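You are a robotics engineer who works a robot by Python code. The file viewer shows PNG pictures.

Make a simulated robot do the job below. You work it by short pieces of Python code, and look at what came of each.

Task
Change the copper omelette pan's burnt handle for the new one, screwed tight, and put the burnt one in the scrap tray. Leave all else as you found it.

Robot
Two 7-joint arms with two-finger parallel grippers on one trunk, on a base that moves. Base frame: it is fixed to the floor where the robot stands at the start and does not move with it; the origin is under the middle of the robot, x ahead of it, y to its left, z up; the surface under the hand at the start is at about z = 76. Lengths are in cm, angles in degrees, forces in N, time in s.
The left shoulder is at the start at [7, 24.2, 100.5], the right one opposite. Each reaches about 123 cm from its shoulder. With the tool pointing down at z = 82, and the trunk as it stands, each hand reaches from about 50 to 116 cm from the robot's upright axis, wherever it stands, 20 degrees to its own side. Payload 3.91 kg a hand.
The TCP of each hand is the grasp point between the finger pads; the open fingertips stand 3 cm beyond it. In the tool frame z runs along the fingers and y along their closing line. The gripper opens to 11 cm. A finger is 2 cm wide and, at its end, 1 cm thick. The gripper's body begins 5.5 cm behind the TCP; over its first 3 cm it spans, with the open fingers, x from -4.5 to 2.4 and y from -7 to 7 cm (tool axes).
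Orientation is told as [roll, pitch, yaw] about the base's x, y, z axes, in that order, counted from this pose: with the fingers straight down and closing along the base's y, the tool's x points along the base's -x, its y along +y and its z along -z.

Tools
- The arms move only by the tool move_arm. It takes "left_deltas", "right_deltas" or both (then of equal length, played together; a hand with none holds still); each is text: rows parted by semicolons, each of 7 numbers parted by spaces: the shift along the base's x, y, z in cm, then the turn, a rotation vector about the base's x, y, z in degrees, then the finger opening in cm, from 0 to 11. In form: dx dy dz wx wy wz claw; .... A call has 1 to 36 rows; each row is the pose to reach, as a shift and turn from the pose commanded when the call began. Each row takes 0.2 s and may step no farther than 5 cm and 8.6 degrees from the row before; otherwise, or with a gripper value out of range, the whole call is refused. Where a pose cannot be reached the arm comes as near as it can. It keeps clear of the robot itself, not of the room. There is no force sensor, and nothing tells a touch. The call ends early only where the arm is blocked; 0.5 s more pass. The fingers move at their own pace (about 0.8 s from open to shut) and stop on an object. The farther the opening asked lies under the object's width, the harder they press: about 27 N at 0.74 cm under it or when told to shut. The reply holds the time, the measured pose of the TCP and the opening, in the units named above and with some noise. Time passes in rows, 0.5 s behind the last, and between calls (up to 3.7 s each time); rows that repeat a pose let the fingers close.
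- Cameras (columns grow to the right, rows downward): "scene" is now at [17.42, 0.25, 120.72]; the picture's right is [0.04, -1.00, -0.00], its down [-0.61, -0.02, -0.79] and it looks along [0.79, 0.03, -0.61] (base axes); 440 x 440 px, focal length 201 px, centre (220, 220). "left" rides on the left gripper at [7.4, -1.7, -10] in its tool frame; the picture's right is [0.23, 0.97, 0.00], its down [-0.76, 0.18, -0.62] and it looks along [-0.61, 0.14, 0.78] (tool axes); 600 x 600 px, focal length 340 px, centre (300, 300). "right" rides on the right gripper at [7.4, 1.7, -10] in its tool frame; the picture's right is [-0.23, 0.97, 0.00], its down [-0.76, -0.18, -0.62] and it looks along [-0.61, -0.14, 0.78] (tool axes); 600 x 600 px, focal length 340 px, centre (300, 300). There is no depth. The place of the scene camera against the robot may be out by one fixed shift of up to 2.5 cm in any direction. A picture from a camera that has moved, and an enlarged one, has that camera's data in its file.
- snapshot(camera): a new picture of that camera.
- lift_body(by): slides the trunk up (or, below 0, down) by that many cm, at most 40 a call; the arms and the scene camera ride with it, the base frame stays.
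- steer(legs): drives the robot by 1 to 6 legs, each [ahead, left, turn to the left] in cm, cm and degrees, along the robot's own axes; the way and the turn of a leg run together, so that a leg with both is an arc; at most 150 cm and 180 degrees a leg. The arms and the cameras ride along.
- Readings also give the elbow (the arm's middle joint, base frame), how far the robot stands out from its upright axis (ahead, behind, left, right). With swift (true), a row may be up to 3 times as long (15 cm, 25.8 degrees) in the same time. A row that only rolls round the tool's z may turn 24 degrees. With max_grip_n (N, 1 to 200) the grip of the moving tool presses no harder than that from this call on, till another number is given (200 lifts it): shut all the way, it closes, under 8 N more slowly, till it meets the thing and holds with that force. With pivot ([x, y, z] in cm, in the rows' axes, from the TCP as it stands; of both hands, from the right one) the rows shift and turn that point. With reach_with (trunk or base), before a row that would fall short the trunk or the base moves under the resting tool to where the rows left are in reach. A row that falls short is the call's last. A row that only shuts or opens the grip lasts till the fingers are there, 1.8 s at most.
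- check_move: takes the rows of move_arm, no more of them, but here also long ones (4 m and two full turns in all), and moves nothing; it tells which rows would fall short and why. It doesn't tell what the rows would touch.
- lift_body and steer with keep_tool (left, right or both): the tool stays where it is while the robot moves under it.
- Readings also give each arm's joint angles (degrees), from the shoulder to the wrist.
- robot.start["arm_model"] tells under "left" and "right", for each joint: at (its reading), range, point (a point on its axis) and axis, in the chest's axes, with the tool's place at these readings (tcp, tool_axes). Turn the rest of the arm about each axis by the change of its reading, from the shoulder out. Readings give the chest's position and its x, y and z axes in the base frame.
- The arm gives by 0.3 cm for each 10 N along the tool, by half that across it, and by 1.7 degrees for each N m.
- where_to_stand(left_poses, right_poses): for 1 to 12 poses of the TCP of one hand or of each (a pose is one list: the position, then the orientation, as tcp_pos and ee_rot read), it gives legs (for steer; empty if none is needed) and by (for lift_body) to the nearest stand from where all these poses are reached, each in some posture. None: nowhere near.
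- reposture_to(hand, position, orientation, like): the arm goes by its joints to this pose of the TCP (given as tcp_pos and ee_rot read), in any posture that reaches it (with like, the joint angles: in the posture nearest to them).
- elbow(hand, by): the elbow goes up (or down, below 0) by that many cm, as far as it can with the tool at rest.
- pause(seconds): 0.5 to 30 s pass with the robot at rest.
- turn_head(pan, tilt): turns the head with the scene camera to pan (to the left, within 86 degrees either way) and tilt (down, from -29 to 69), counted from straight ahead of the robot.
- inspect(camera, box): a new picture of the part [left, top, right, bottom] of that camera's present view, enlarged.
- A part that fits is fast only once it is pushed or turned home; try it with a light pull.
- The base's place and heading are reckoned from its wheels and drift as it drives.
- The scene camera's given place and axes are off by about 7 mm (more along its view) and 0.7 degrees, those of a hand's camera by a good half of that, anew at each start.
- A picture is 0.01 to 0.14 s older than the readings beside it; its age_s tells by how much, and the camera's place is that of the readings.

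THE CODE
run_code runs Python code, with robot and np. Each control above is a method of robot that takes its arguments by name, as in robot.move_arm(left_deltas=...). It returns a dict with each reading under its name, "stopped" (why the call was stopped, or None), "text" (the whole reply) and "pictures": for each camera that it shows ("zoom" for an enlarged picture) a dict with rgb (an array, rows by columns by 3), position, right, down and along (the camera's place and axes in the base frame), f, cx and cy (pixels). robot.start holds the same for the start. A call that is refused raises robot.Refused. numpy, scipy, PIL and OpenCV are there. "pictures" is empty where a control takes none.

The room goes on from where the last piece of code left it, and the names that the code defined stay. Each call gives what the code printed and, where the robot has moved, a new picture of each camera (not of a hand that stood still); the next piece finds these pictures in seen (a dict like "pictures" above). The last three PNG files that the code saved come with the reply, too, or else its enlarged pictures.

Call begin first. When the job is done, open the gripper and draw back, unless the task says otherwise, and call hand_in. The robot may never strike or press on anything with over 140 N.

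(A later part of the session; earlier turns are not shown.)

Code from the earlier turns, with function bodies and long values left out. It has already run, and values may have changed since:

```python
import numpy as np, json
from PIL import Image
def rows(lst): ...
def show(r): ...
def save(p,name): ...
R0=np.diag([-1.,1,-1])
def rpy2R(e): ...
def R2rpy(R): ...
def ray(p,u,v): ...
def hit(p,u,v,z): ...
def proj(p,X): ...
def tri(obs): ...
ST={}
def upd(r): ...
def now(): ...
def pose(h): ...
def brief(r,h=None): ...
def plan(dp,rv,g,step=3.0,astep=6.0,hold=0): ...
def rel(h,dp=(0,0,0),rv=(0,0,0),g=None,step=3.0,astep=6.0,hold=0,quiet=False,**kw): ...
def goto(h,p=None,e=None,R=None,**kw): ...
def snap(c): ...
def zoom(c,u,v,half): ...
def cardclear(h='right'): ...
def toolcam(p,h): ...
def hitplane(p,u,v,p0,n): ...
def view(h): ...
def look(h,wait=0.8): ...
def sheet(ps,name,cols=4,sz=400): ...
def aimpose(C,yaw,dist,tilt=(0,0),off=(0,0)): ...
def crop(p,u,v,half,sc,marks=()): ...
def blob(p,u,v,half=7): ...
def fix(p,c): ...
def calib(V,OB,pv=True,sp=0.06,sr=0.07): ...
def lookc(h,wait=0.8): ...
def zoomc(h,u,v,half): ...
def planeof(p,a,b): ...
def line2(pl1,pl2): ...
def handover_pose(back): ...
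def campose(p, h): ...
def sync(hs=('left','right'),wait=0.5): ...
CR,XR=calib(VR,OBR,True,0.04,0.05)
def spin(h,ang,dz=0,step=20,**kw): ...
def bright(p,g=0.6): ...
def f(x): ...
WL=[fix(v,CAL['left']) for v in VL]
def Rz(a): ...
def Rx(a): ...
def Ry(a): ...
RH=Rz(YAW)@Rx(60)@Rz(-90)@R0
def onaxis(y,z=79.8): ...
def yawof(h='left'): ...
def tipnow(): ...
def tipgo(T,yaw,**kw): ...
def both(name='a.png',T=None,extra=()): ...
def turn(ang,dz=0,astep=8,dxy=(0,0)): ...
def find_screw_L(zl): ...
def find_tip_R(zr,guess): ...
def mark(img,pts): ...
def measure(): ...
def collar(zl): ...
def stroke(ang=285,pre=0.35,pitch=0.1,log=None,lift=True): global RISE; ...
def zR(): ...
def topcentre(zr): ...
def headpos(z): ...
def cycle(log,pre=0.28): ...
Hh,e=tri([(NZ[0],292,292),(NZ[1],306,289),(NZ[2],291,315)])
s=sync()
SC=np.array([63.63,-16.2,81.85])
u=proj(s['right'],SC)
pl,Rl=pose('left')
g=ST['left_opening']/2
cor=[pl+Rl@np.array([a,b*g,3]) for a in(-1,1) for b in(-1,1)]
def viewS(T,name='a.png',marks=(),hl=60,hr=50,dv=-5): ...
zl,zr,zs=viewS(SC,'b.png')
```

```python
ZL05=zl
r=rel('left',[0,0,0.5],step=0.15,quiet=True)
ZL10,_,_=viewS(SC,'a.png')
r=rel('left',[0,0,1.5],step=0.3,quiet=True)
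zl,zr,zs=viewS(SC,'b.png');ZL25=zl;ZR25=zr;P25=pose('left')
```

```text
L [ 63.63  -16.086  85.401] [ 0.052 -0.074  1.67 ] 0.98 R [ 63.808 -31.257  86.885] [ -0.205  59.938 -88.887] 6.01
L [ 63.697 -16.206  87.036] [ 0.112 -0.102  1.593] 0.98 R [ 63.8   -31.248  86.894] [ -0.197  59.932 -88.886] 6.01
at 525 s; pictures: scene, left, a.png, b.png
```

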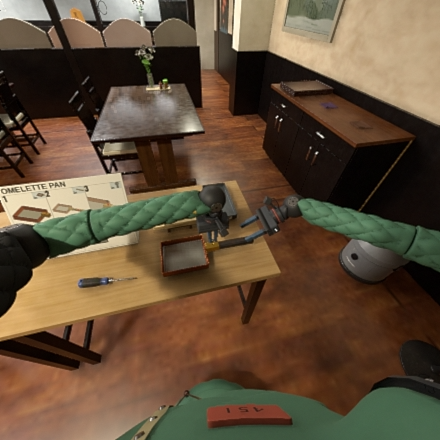

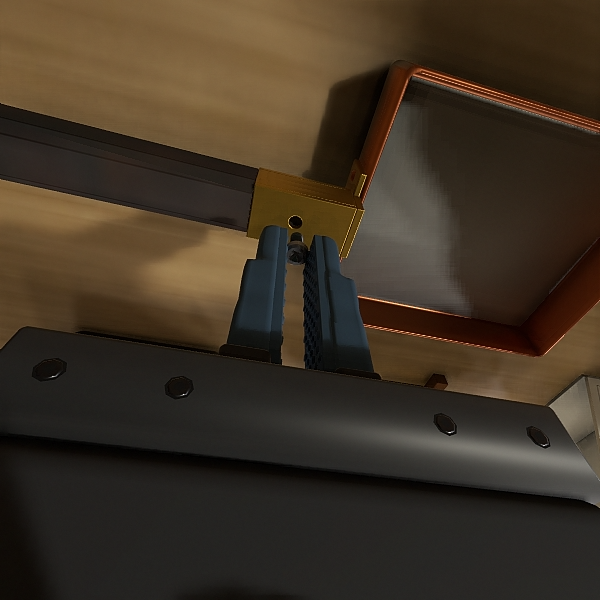

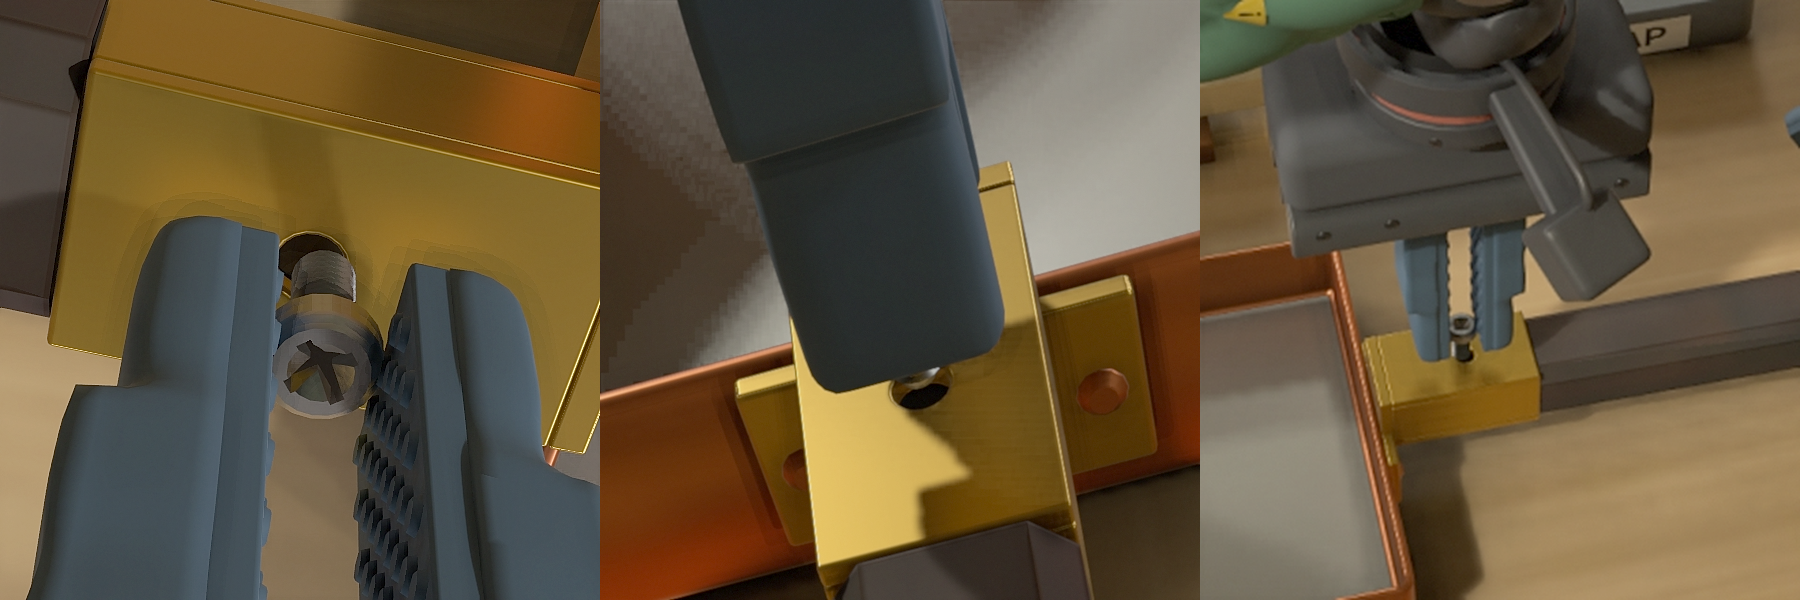

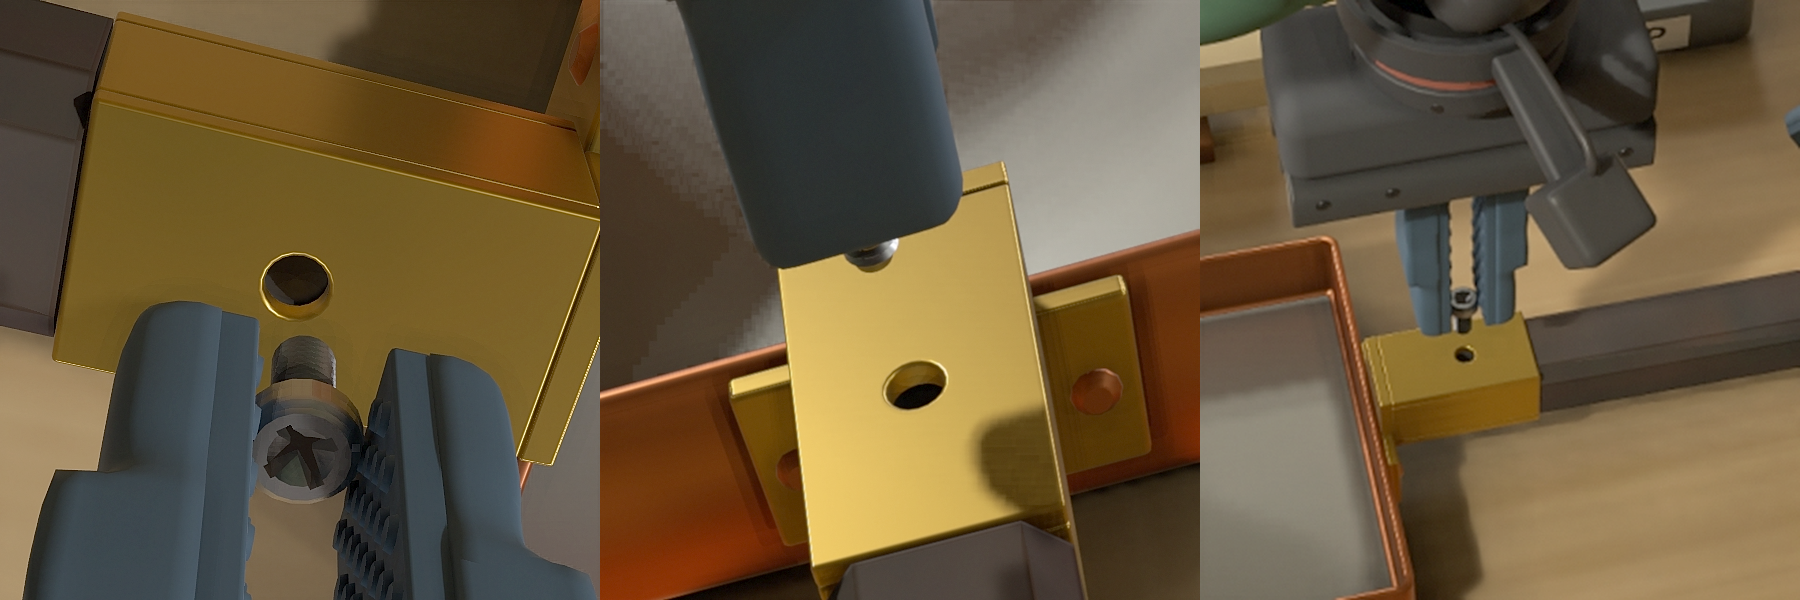

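```python
for n,a,b in[('nr',(178,15),(279,116)),('nl',(326,52),(241,209)),('fl',(277,159),(164,197)),('fr',(164,139),(180,90))]:
    print(n,tri([(WL[0],a[0]*1.5,a[1]*1.5),(WL[3],b[0]*1.5,b[1]*1.5)]))
r=rel('left',[0,0,3],step=1,quiet=True)
r=goto('left',[63.2,1.5,88],step=2)
r=goto('right',[64,-31,96],quiet=True)
r=rel('right',rv=[-60,0,0],quiet=True)
r=rel('right',rv=[0,0,180],astep=20,quiet=True)
sync();r=goto('right',onaxis(-25.5,87),[0,0,91.5],g=6)
```

```text
nr (array([ 56.365, -13.079,  78.898]), [array([0.3, 0.4]), array([ 0.3, -0.2])])
nl (array([55.687,  4.881, 78.648]), [array([-0.6, -1.1]), array([-0.6,  0.5])])
fl (array([70.334,  5.2  , 78.947]), [array([-0.7, -1. ]), array([-0.7,  0.8])])
fr (array([ 70.723, -13.013,  79.382]), [array([-2.5, -2.9]), array([-3. ,  3.1])])
left [63.36, 1.69, 87.99] [0.0, -0.1, 1.6] open 0.98 q [61.7, 37.6, -83.8, 113.3, -115.5, 88.0, -103.5] elb [46.43, 48.95, 110.32]
  t 528.6 {'stopped': None, "left joints allow a turn about the tool's z of": [70.0, -290.0]}
right [64.13, -25.49, 86.62] [0.2, 0.1, 91.3] open 6.01 q [65.6, 50.2, -89.3, 114.8, 67.7, -80.4, -24.9] elb [40.27, -68.61, 116.33]
  t 536.7 {'stopped': None, "right joints allow a turn about the tool's z of": [220.0, -150.0]}
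at 537 s; pictures: scene, right, left
```

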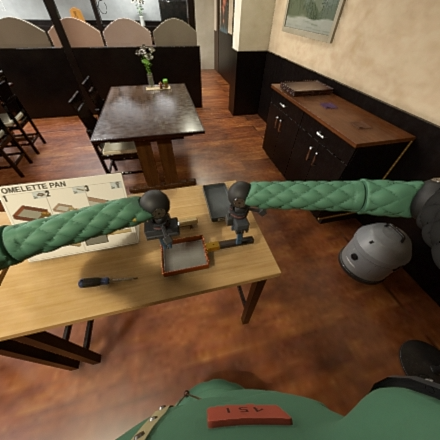

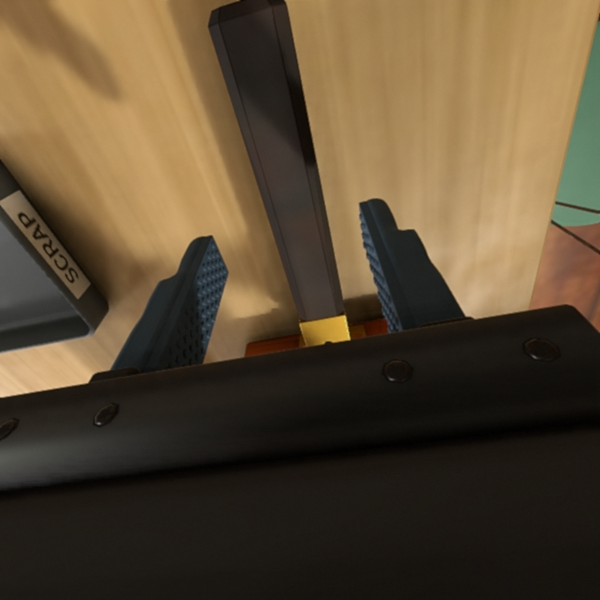

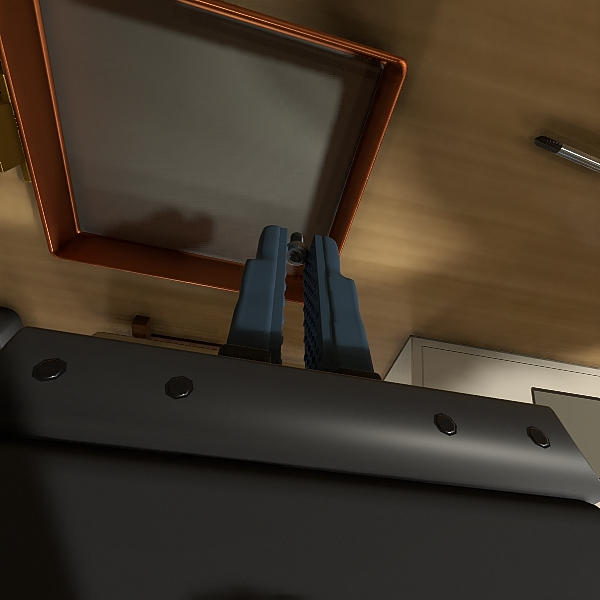

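```python
sync();r=goto('left',[63.2,2.6,81.2],step=1,quiet=True)
sync();r=goto('left',[63.2,2.9,81.2],step=1,quiet=True)
r=goto('right',onaxis(-25.5,81.8),[0,0,91.5],step=1,quiet=True)
sync();r=goto('right',onaxis(-25.5,81.8),[0,0,91.5],step=1,quiet=True)
r=rel('right',g=0,hold=3)
s=sync();OLDG=pose('right');print(OLDG[0],pose('left')[0])
u=proj(snap('scene'),[63,-8,80]);zs=zoom('scene',u[0],u[1],60);save(zs,'a.png')
```

```text
right [63.94, -25.36, 81.62] [0.3, 0.1, 91.7] open 2.83 q [63.2, 49.0, -91.4, 111.9, 64.7, -76.9, -25.6] elb [40.34, -68.09, 114.02]
  t 544.1 {'stopped': None, "right joints allow a turn about the tool's z of": [230.0, -150.0]}
[ 63.872 -25.481  81.51 ] [63.258  2.87  81.232]
at 545 s; pictures: scene, right, left, a.png
```

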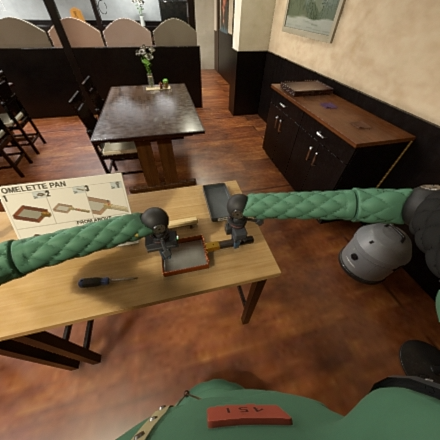

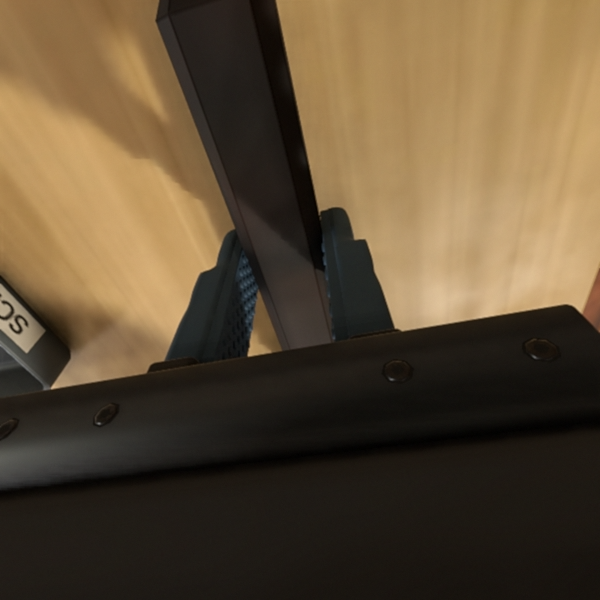

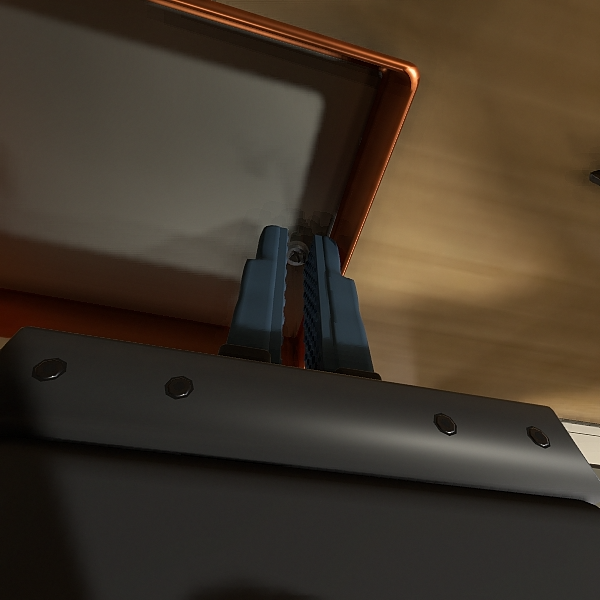

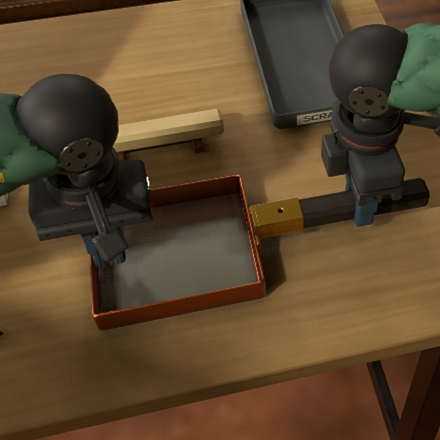

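```python
AX=np.array([-np.sin(np.radians(1.5)),np.cos(np.radians(1.5)),0])  # into the socket
def scenez(T,half=35):
    u=proj(snap('scene'),T);return zoom('scene',u[0],u[1],half)
r=rel('right',-AX*1.0,step=0.2)
s=sync();print(pose('right')[0]-OLDG[0],pose('left')[0])
save(scenez([63,-17,80]),'a.png');save(s['left'],'b.png')
```

```text
right [64.07, -26.57, 81.71] [0.3, 0.0, 91.8] open 2.83 q [63.1, 50.0, -91.2, 111.9, 65.0, -76.5, -26.7] elb [40.1, -68.64, 114.43]
  t 545.9 {'stopped': None, "right joints allow a turn about the tool's z of": [230.0, -150.0]}
[ 0.015 -1.142  0.198] [63.258  2.879 81.232]
at 546 s; pictures: scene, right, a.png, b.png
```

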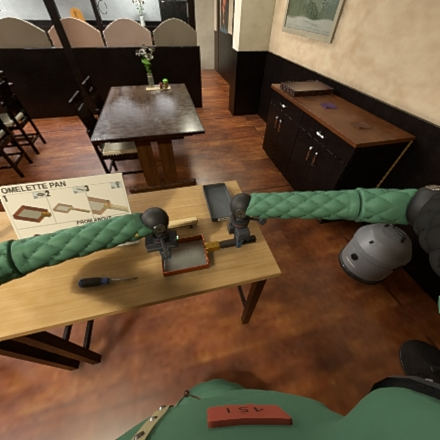

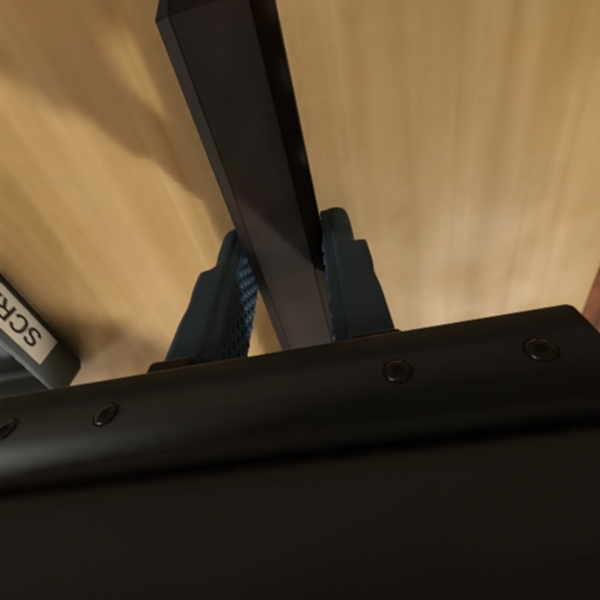

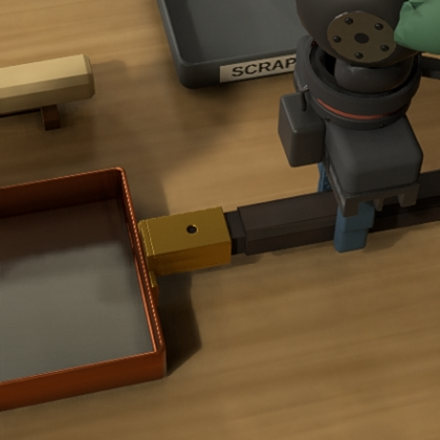

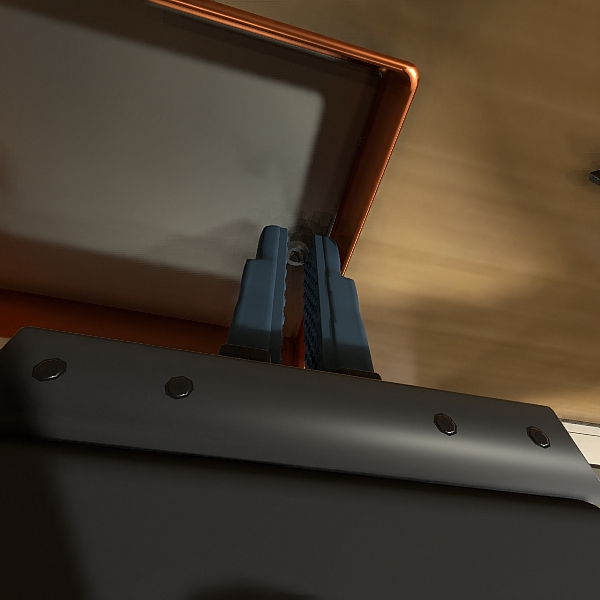

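```python
r=rel('right',-AX*5.5,step=0.4)
s=sync();print(pose('right')[0]-OLDG[0],pose('left')[0])
save(scenez([63,-21,80]),'a.png');save(s['left'],'b.png')
```

```text
right [64.23, -31.87, 81.78] [0.1, -0.1, 91.7] open 2.83 q [62.6, 54.8, -90.5, 111.8, 66.0, -74.9, -31.4] elb [36.51, -71.55, 115.65]
  t 549.5 {'stopped': None, "right joints allow a turn about the tool's z of": [210.0, -140.0]}
[ 0.163 -6.529  0.159] [63.258  2.871 81.232]
at 550 s; pictures: scene, right, a.png, b.png
```

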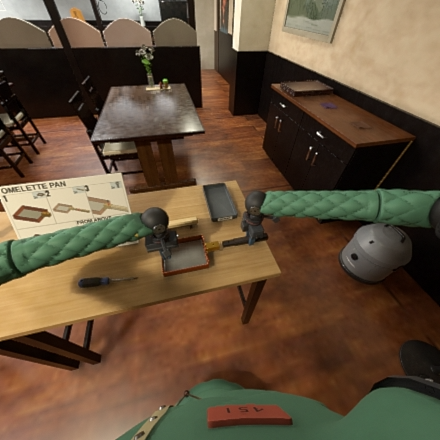

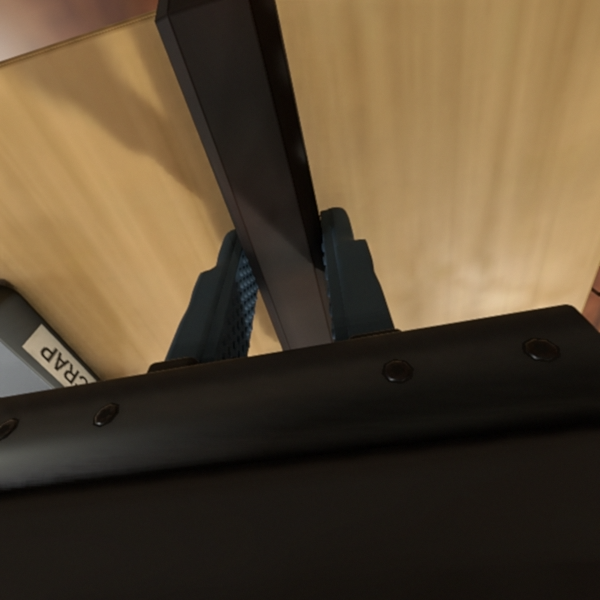

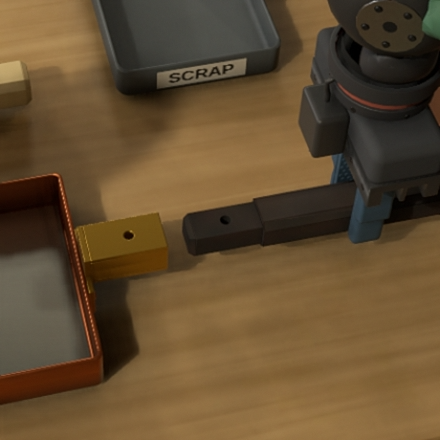

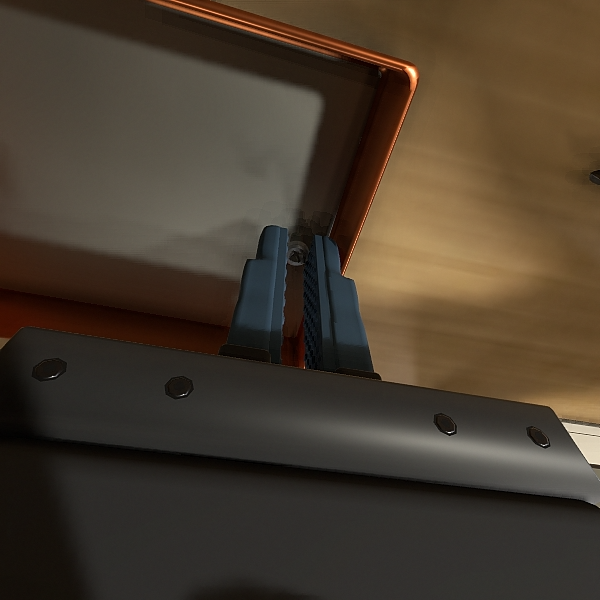

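```python
r=rel('right',[0,0,10],step=2,quiet=True)
r=goto('right',[89.5,-24.3,91],[0,0,1.5],step=2.5)
TV1=sync(['right'])['right']
save(scenez([90,-24,80],40),'a.png')
```

```text
right [89.68, -24.1, 91.2] [-0.2, -0.2, 1.6] open 2.83 q [69.3, 33.5, -78.9, 79.2, 72.6, -85.8, 43.1] elb [50.62, -56.23, 115.57]
  t 555.2 {'stopped': None, "right joints allow a turn about the tool's z of": [130.0, -210.0]}
at 556 s; pictures: scene, right, a.png
```

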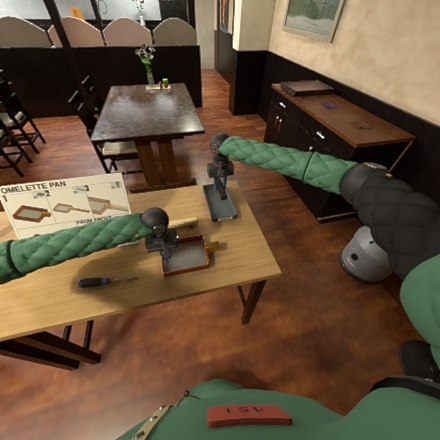

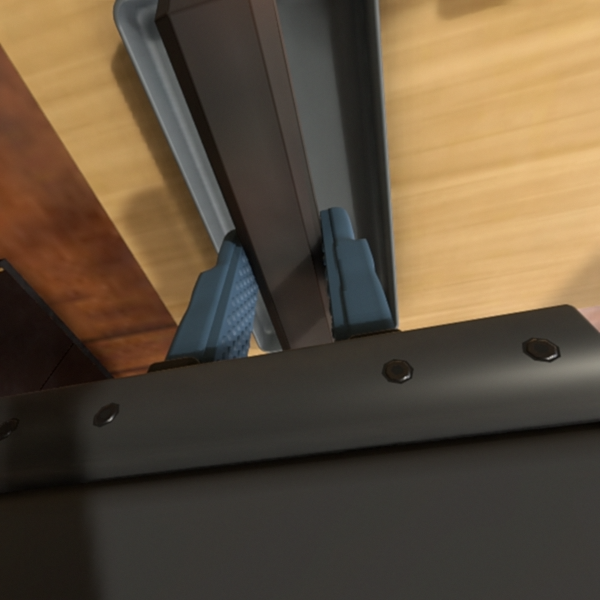

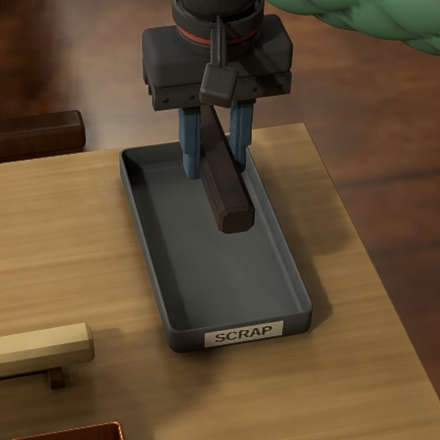

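```python
print([hit(TV1,*q,78.4) for q in[(113,10),(220,255),(258,349),(377,5),(398,320)]])
r=goto('right',[90.3,-24.3,81.5],[0,0,1.5],step=1.5,quiet=True)
sync(['right']);r=goto('right',[90.3,-24.3,79.4],[0,0,1.5],step=0.4)
s=sync(['right']);print(pose('right')[0])
save(scenez([90,-24,80],40),'a.png')
```

```text
[array([ 80.304, -31.37 ,  78.4  ]), array([ 95.051, -31.031,  78.4  ]), array([105.8  , -31.071,  78.4  ]), array([ 82.787, -18.278,  78.4  ]), array([104.649, -17.735,  78.4  ])]
right [90.38, -24.06, 79.6] [0.3, 0.5, 1.7] open 2.83 q [64.2, 29.8, -81.1, 70.1, 70.4, -78.4, 38.9] elb [50.37, -53.42, 110.67]
  t 559.8 {'stopped': None, "right joints allow a turn about the tool's z of": [140.0, -210.0]}
[ 90.409 -24.214  79.749]
at 560 s; pictures: scene, right, a.png
```

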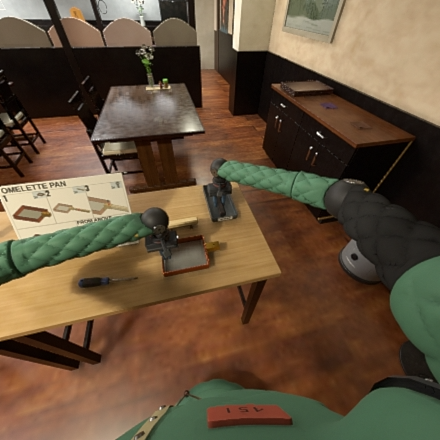

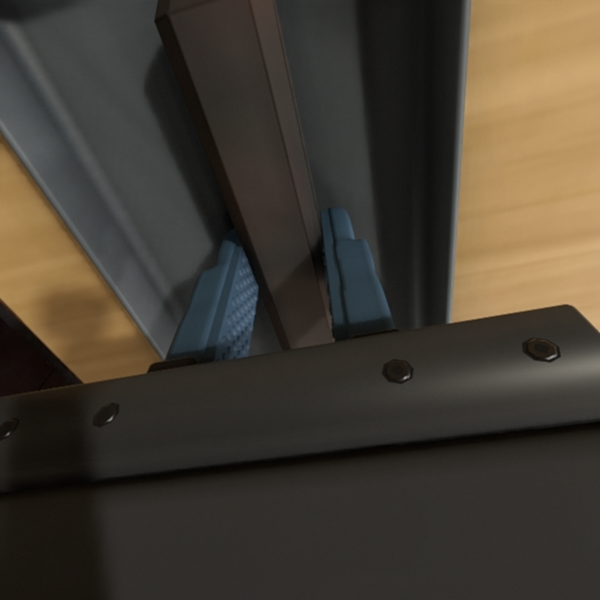

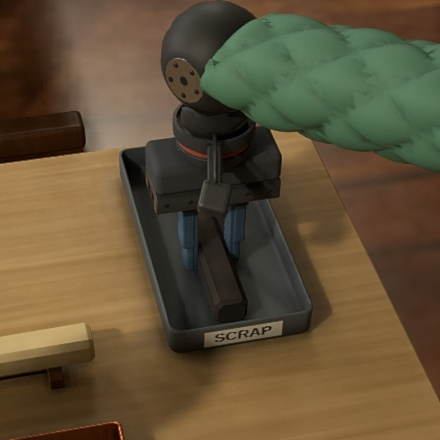

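```python
r=rel('right',[0,0,-0.15],quiet=True);sync(['right']);print(pose('right')[0])
r=rel('right',[0,0,0.15],g=3.6,hold=2,quiet=True)
r=rel('right',g=5.5,hold=2,quiet=True)
save(snap('right'),'a.png')
r=rel('right',[0,0,14],step=2)
```

```text
[ 90.42  -24.205  79.748]
right [90.41, -24.3, 93.47] [0.1, 0.1, 1.2] open 5.45 q [70.8, 33.5, -78.5, 78.8, 73.9, -87.1, 42.9] elb [50.89, -56.44, 116.49]
  t 564.9 {'stopped': None, "right joints allow a turn about the tool's z of": [130.0, -210.0]}
at 565 s; pictures: scene, right, a.png
```

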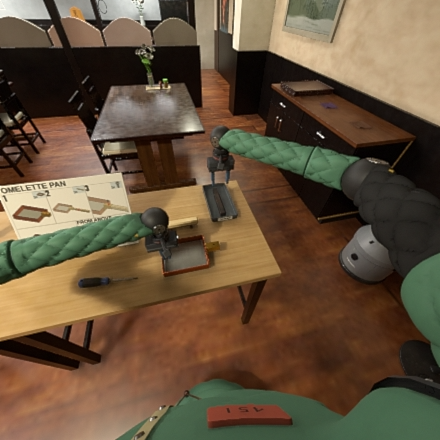

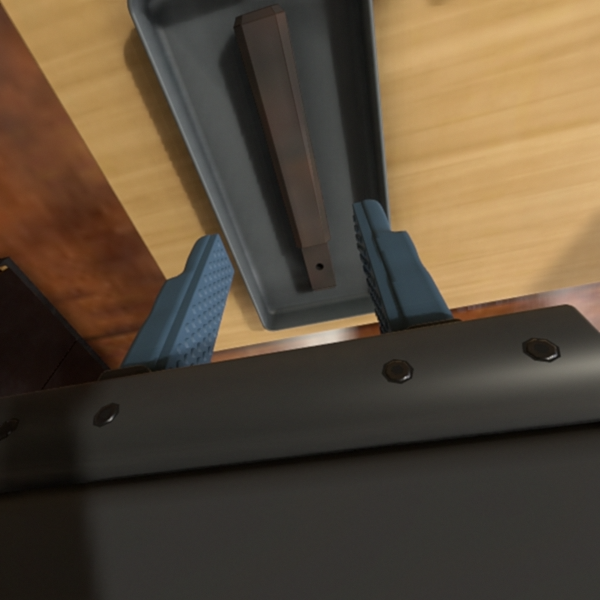

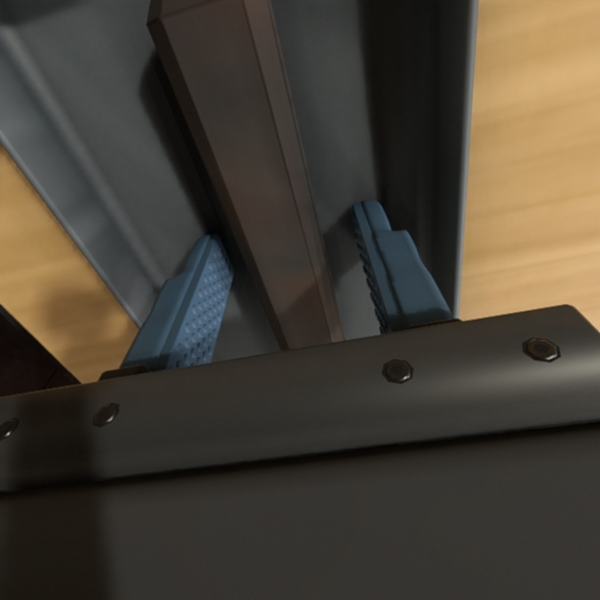

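```python
r=goto('right',[68,-30,98],[0,0,-88.5],g=6,quiet=True)
r=goto('right',[64,-28,85],R=RH,quiet=True)
M1=sync(['right'])['right'];u=proj(M1,[63.69,-18.5,80]);ZM1=zoomc('right',u[0],u[1],50)
r=goto('right',[64,-31,83],R=Rz(1.5)@Rx(75)@Rz(-90)@R0,quiet=True)
M2=sync(['right'])['right'];u=proj(M2,[63.69,-18.5,80]);ZM2=zoomc('right',u[0],u[1],50)
sheet([mark(bright(z,0.6),[proj(z,XR[k]) for k in 'ABCD']) for z in(ZM1,ZM2)],'a.png',2,600)
```

```text
at 574 s; pictures: scene, right, a.png
```

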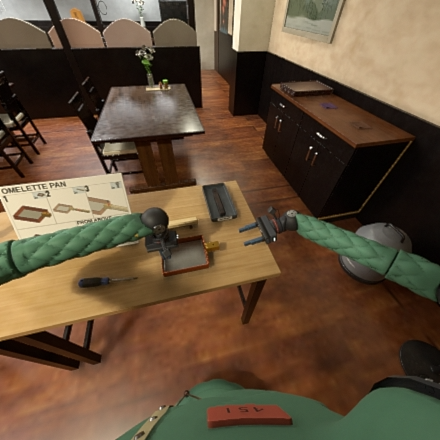

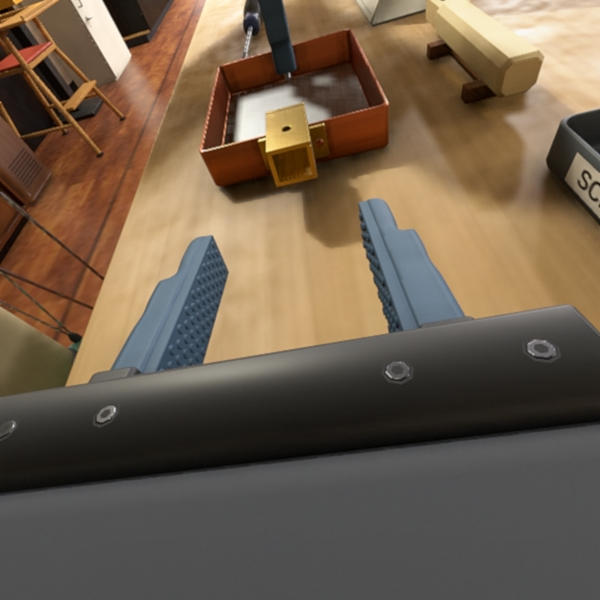

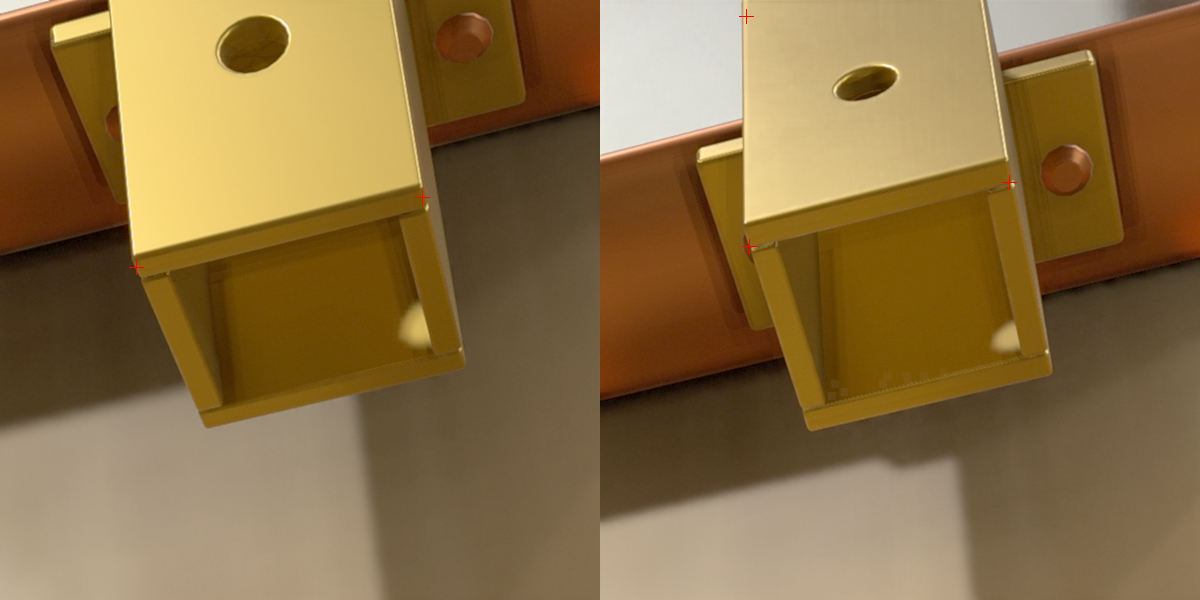

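```python
for z,pts in[(ZM1,[(134,256),(421,184),(168,273),(399,214),(222,405),(433,353),(206,428),(465,365)]),(ZM2,[(144,224),(407,158),(176,243),(387,192),(227,403),(421,358),(209,431),(452,374)])]:
    print(np.array([hitplane(z,*q,[63.69,-18.52,80],AX) for q in pts]))
Gn=np.array([80.29,-5.0,78.42])
RHn=Rz(1.6)@Rx(60)@Rz(-90)@R0
Pn=Gn-RHn[:,2]*2
r=goto('right',[66,-30,94],R=RHn,quiet=True)
r=goto('right',Pn+[0,-3,12],R=RHn,quiet=True)
sync(['right']);r=goto('right',Pn+[0,-0.5,4],R=RHn,step=1.5)
v=sync(['right'])['right']
save(mark(v['rgb'],[proj(v,Gn+[0,0,1.2]),proj(v,Hh)]),'a.png')
```

```text
[[ 62.305 -18.556  81.145]
 [ 65.109 -18.483  81.144]
 [ 62.547 -18.55   80.831]
 [ 64.84  -18.49   80.849]
 [ 62.532 -18.55   78.851]
 [ 64.816 -18.491  78.877]
 [ 62.272 -18.557  78.56 ]
 [ 65.107 -18.483  78.587]]
[[ 62.297 -18.556  81.25 ]
 [ 65.115 -18.483  81.245]
 [ 62.56  -18.55   80.962]
 [ 64.841 -18.49   80.942]
 [ 62.568 -18.549  78.971]
 [ 64.813 -18.491  78.955]
 [ 62.271 -18.557  78.674]
 [ 65.113 -18.483  78.667]]
right [80.4, -7.22, 83.33] [-0.4, 60.2, -88.5] open 5.97 q [44.3, 31.0, -60.1, 82.3, 107.1, -54.0, 109.4] elb [41.17, -54.68, 98.62]
  t 580.0 {'stopped': None, "right joints allow a turn about the tool's z of": [90.0, -280.0]}
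Traceback (most recent call last):
  File "code76", line 11, in <module>
    save(mark(v['rgb'],[proj(v,Gn+[0,0,1.2]),proj(v,Hh)]),'a.png')
    ~~~~^^^^^^^^^^^^^^^^^^^^^^^^^^^^^^^^^^^^^^^^^^^^^^^^^^^^^^^^^^
  File "code3", line 2, in save
    def save(p,name): Image.fromarray(p['rgb']).save(name)
                                      ~^^^^^^^
IndexError: only integers, slices (`:`), ellipsis (`...`), numpy.newaxis (`None`) and integer or boolean arrays are valid indices
at 580 s; pictures: scene, right
```

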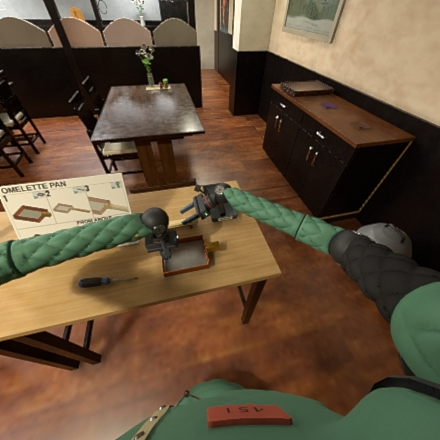

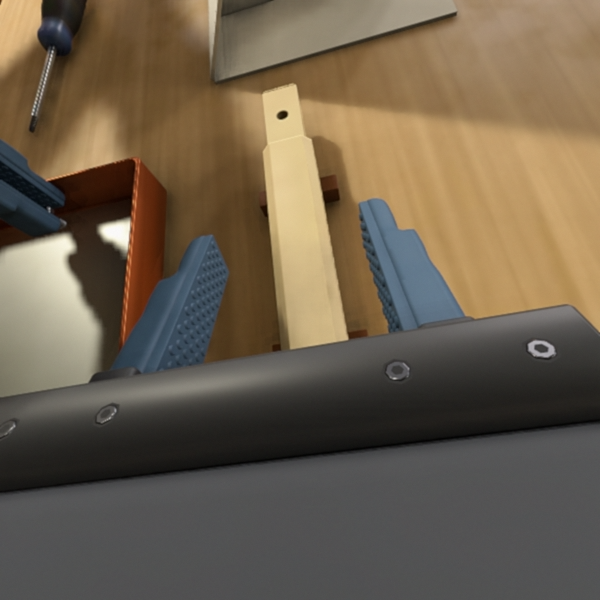

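```python
def save(p,name): Image.fromarray(p['rgb'] if isinstance(p,dict) else p).save(name)
print(proj(v,Hh))
r=goto('right',Pn+[0,0,1],R=RHn,step=1,quiet=True)
sync(['right']);r=goto('right',Pn,R=RHn,step=0.5,quiet=True)
v=sync(['right'])['right'];print(v['tcp']-Pn,R2rpy(v['R']));save(v,'a.png')
save(scenez([80,-9,80],35),'b.png')
```

```text
[282.351 117.346]
[ 0.003 -0.033  0.057] [  0.315  60.161 -88.353]
at 583 s; pictures: scene, right, a.png, b.png
```

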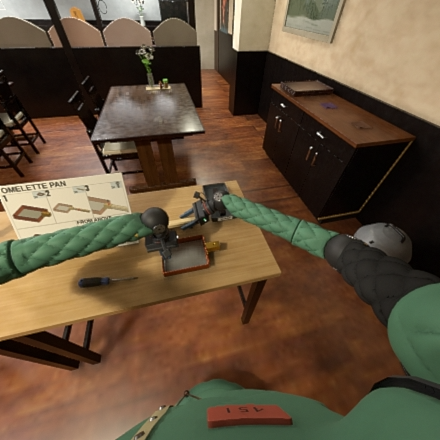

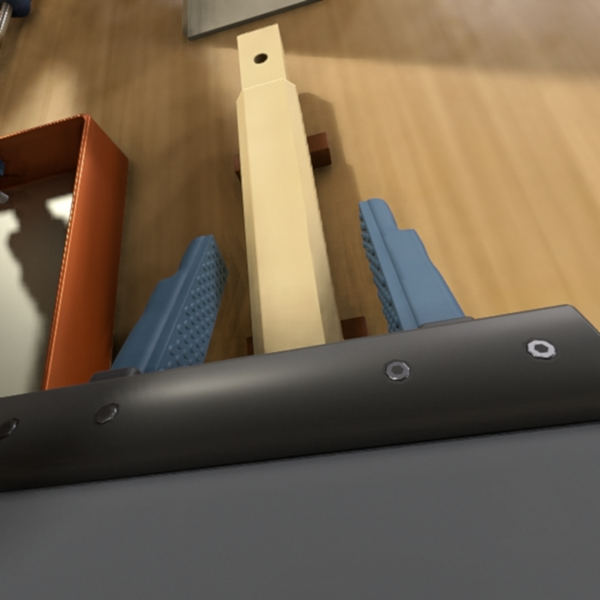

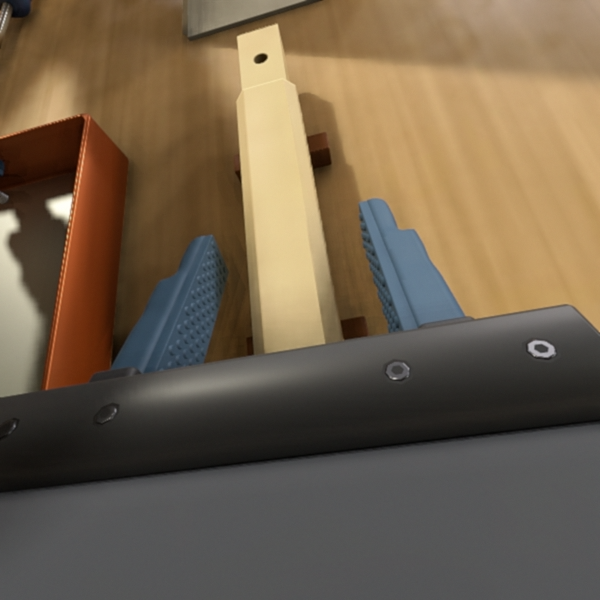

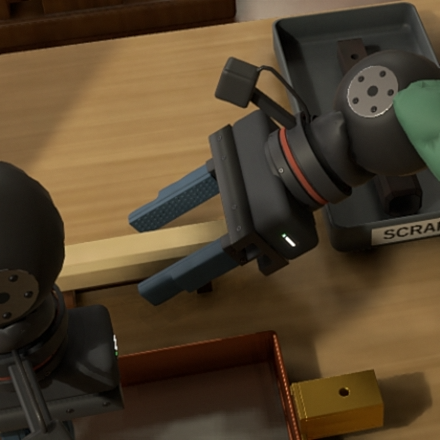

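```python
r=rel('right',g=3.4,hold=2,quiet=True)
r=rel('right',g=0,hold=3)
vg=sync(['right'])['right'];ZG0=zoomc('right',262,55,50);NEWG=(vg['tcp'],vg['R'])
r=rel('right',[0,0,2],step=0.5,quiet=True)
r=rel('right',[0,0,6],step=1.5)
sync(['right']);ZG1=zoomc('right',262,55,50)
sheet([ZG0,ZG1],'a.png',2,600)
```

```text
right [80.55, -6.6, 79.47] [0.0, 60.2, -88.6] open 2.91 q [43.0, 29.4, -60.6, 79.1, 107.2, -53.0, 106.3] elb [40.65, -53.32, 97.15]
  t 585.7 {'stopped': None, "right joints allow a turn about the tool's z of": [70.0, -280.0]}
right [80.61, -6.83, 87.51] [0.1, 60.0, -88.7] open 2.91 q [46.7, 32.2, -60.5, 85.6, 106.4, -53.7, 114.0] elb [42.15, -55.66, 100.13]
  t 588.6 {'stopped': None, "right joints allow a turn about the tool's z of": [60.0, -280.0]}
at 589 s; pictures: scene, right, a.png
```

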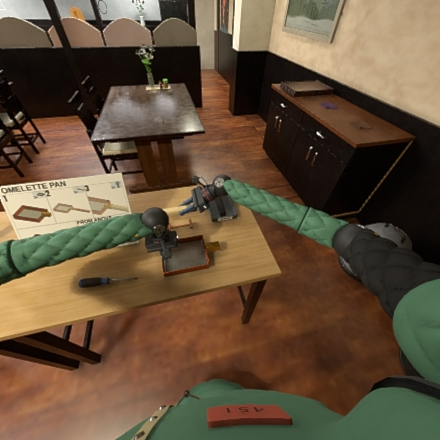

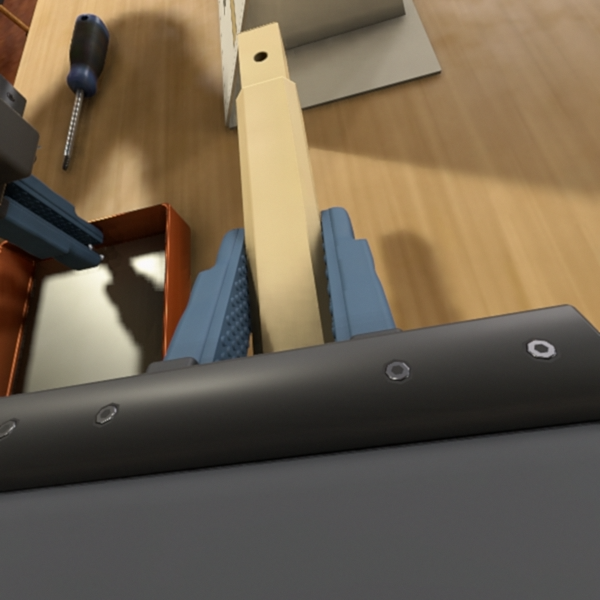

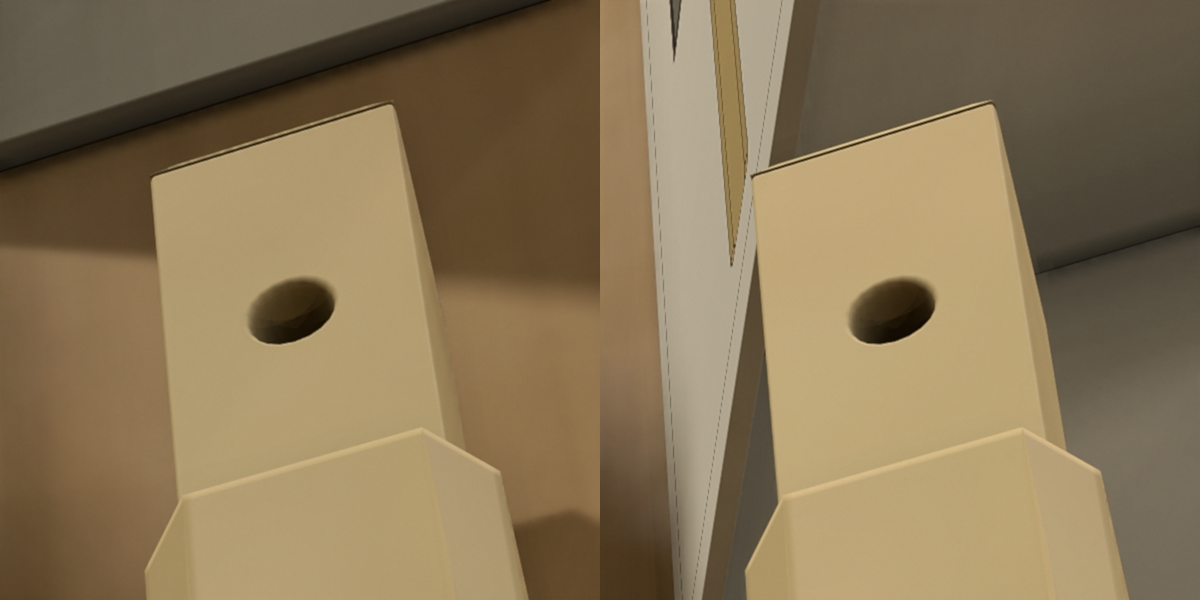

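```python
zt=79.37+0.12
hn=hit(ZG0,291,311,zt);c1=hit(ZG0,152,178,zt);c2=hit(ZG0,393,103,zt);s1=hit(ZG0,183,498,zt+0.28);s2=hit(ZG0,422,429,zt+0.28)
hs=hit(ZM1,253,44,81.145);print(hn,c1,c2,s1,s2,hs)
dn=(c1+c2)/2-(s1+s2)/2;print('yaw handle',np.degrees(np.arctan2(-dn[0],dn[1])))
tg,Rg=NEWG
HOLE_T=Rg.T@(hn-tg);END_T=Rg.T@((c1+c2)/2-tg)
print(HOLE_T,END_T,R2rpy(Rg))
r=rel('left',[0,-0.5,0],quiet=True)
r=rel('left',[0,0,5],step=1.5,quiet=True)
r=goto('left',[63.5,-10.0,86.2],step=2,quiet=True)
sync();r=goto('left',[63.5,-10.5,81.3],step=1,quiet=True)
RI=Rg.copy()
def inspose(back,up=0):
    tgt=np.array([hs[0],hs[1],81.145-0.34+up])-AX*back
    return tgt-RI@HOLE_T
r=goto('right',[80,-30,88],R=RI,quiet=True)
r=goto('right',inspose(8,5),R=RI,quiet=True)
sync();r=goto('right',inspose(5.8,0),R=RI,step=1.2,quiet=True)
sync();r=goto('right',inspose(5.8,0),R=RI,step=1.2,quiet=True)
MO=np.array([63.69,-18.52,80.2])
def viewI(name='a.png'):
    s=sync();u=proj(s['left'],MO);zl=zoomc('left',u[0],u[1],70);zr=zoomc('right',262,50,50);zs=scenez(MO,20)
    sheet([bright(z,0.7) for z in(zl,zr,zs)],name,3,600)
    p,R=pose('right');print('hole at',p+R@HOLE_T,'end',p+R@END_T,R2rpy(R),'L',pose('left')[0])
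    return zl,zr,zs
zl,zr,zs=viewI()
```

```text
[80.087  5.481 79.49 ] [78.94  7.69 79.49] [81.111  7.759 79.49 ] [79.19   3.226 79.77 ] [81.104  3.29  79.77 ] [ 63.64  -16.253  81.145]
yaw handle 1.5593421903011588
[ 6.144 -0.014 10.649] [ 7.266 -0.02  12.593] [  0.091  59.993 -88.5  ]
hole at [ 63.75  -22.063  80.913] end [ 63.695 -19.819  80.915] [ -0.254  60.051 -88.957] L [ 63.489 -10.262  81.484]
at 604 s; pictures: scene, right, left, a.png
```

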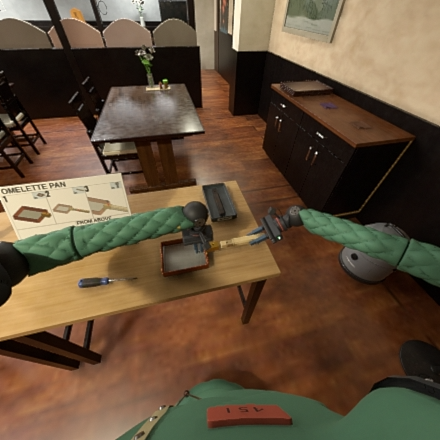

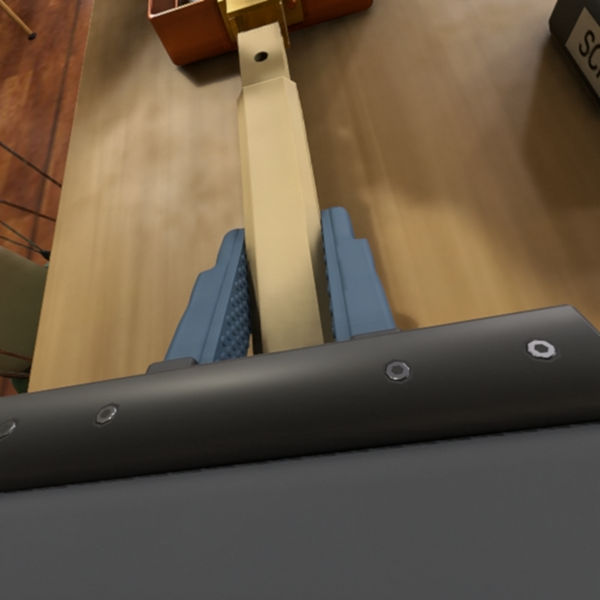

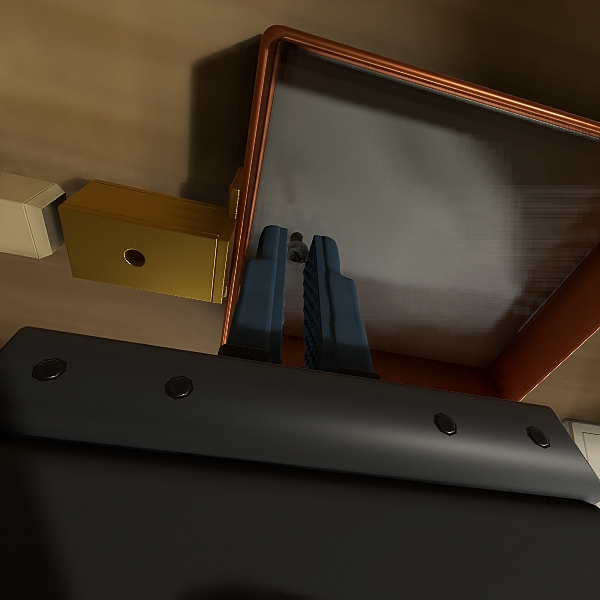

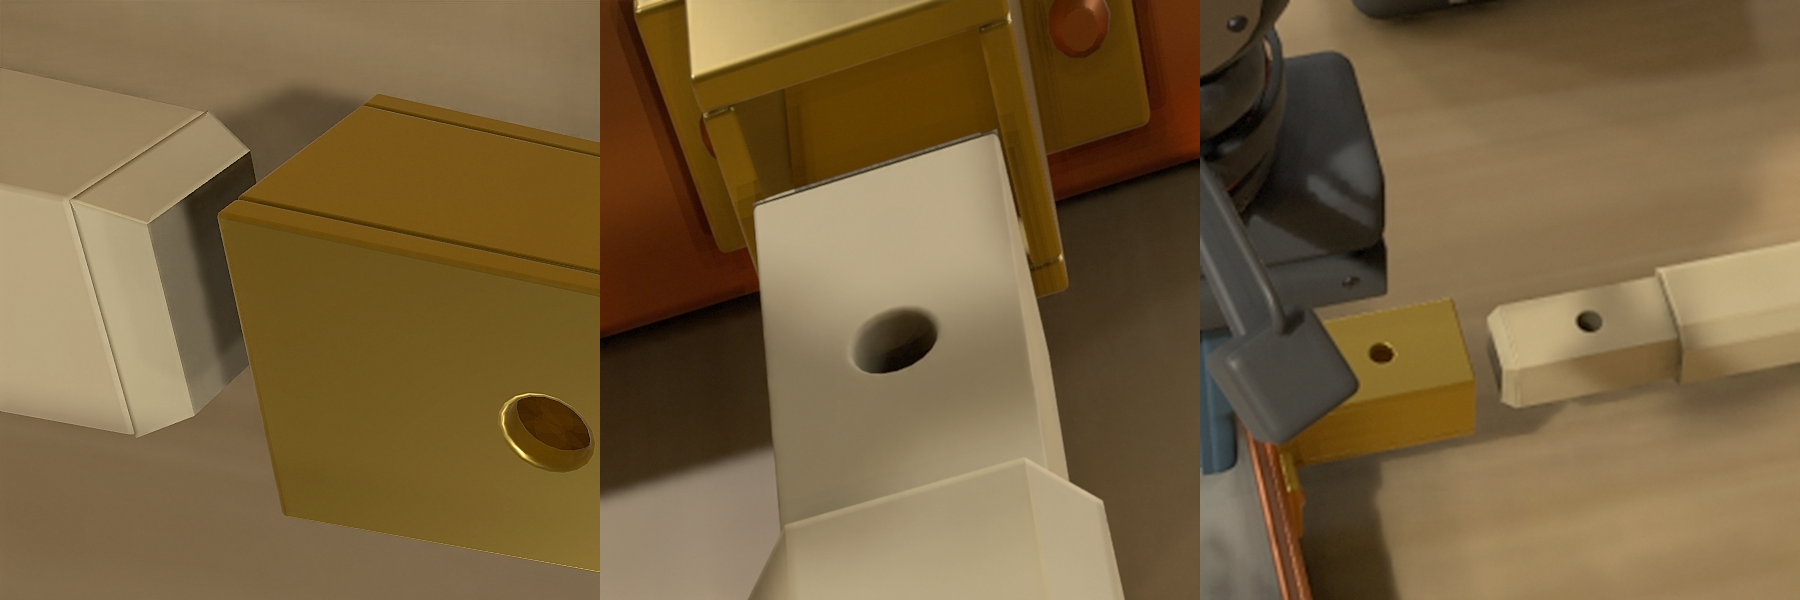

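```python
A_,e=tri([(zl,219,214),(zr,92,78)]);print('A',A_,e)
n_,e=tri([(zl,70,200),(zr,155,206)]);print('tenon near',n_,e)
f_,e=tri([(zl,135,435),(zr,396,132)]);print('tenon far',f_,e)
Xp=np.array([AX[1],-AX[0],0])
for q in(n_,f_): d=q-A_;print(d@Xp,d@AX,d[2])
print('B',hit(zl,284,514,A_[2])-A_)
```

```text
A [ 62.277 -18.417  81.278] [array([-2.9, -8.8]), array([ 5.1, -5.9])]
tenon near [ 62.681 -19.749  80.903] [array([-3.2, -8.4]), array([ 5.3, -5.7])]
tenon far [ 64.861 -19.702  80.911] [array([-2. , -8.1]), array([ 5.4, -7.6])]
0.36916562944964393 -1.3418552219684738 -0.37496887994075223
2.5490984396837417 -1.352612067550853 -0.36640829565546085
B [2.912 0.065 0.   ]
at 604 s; pictures: none, as the robot has not moved
```

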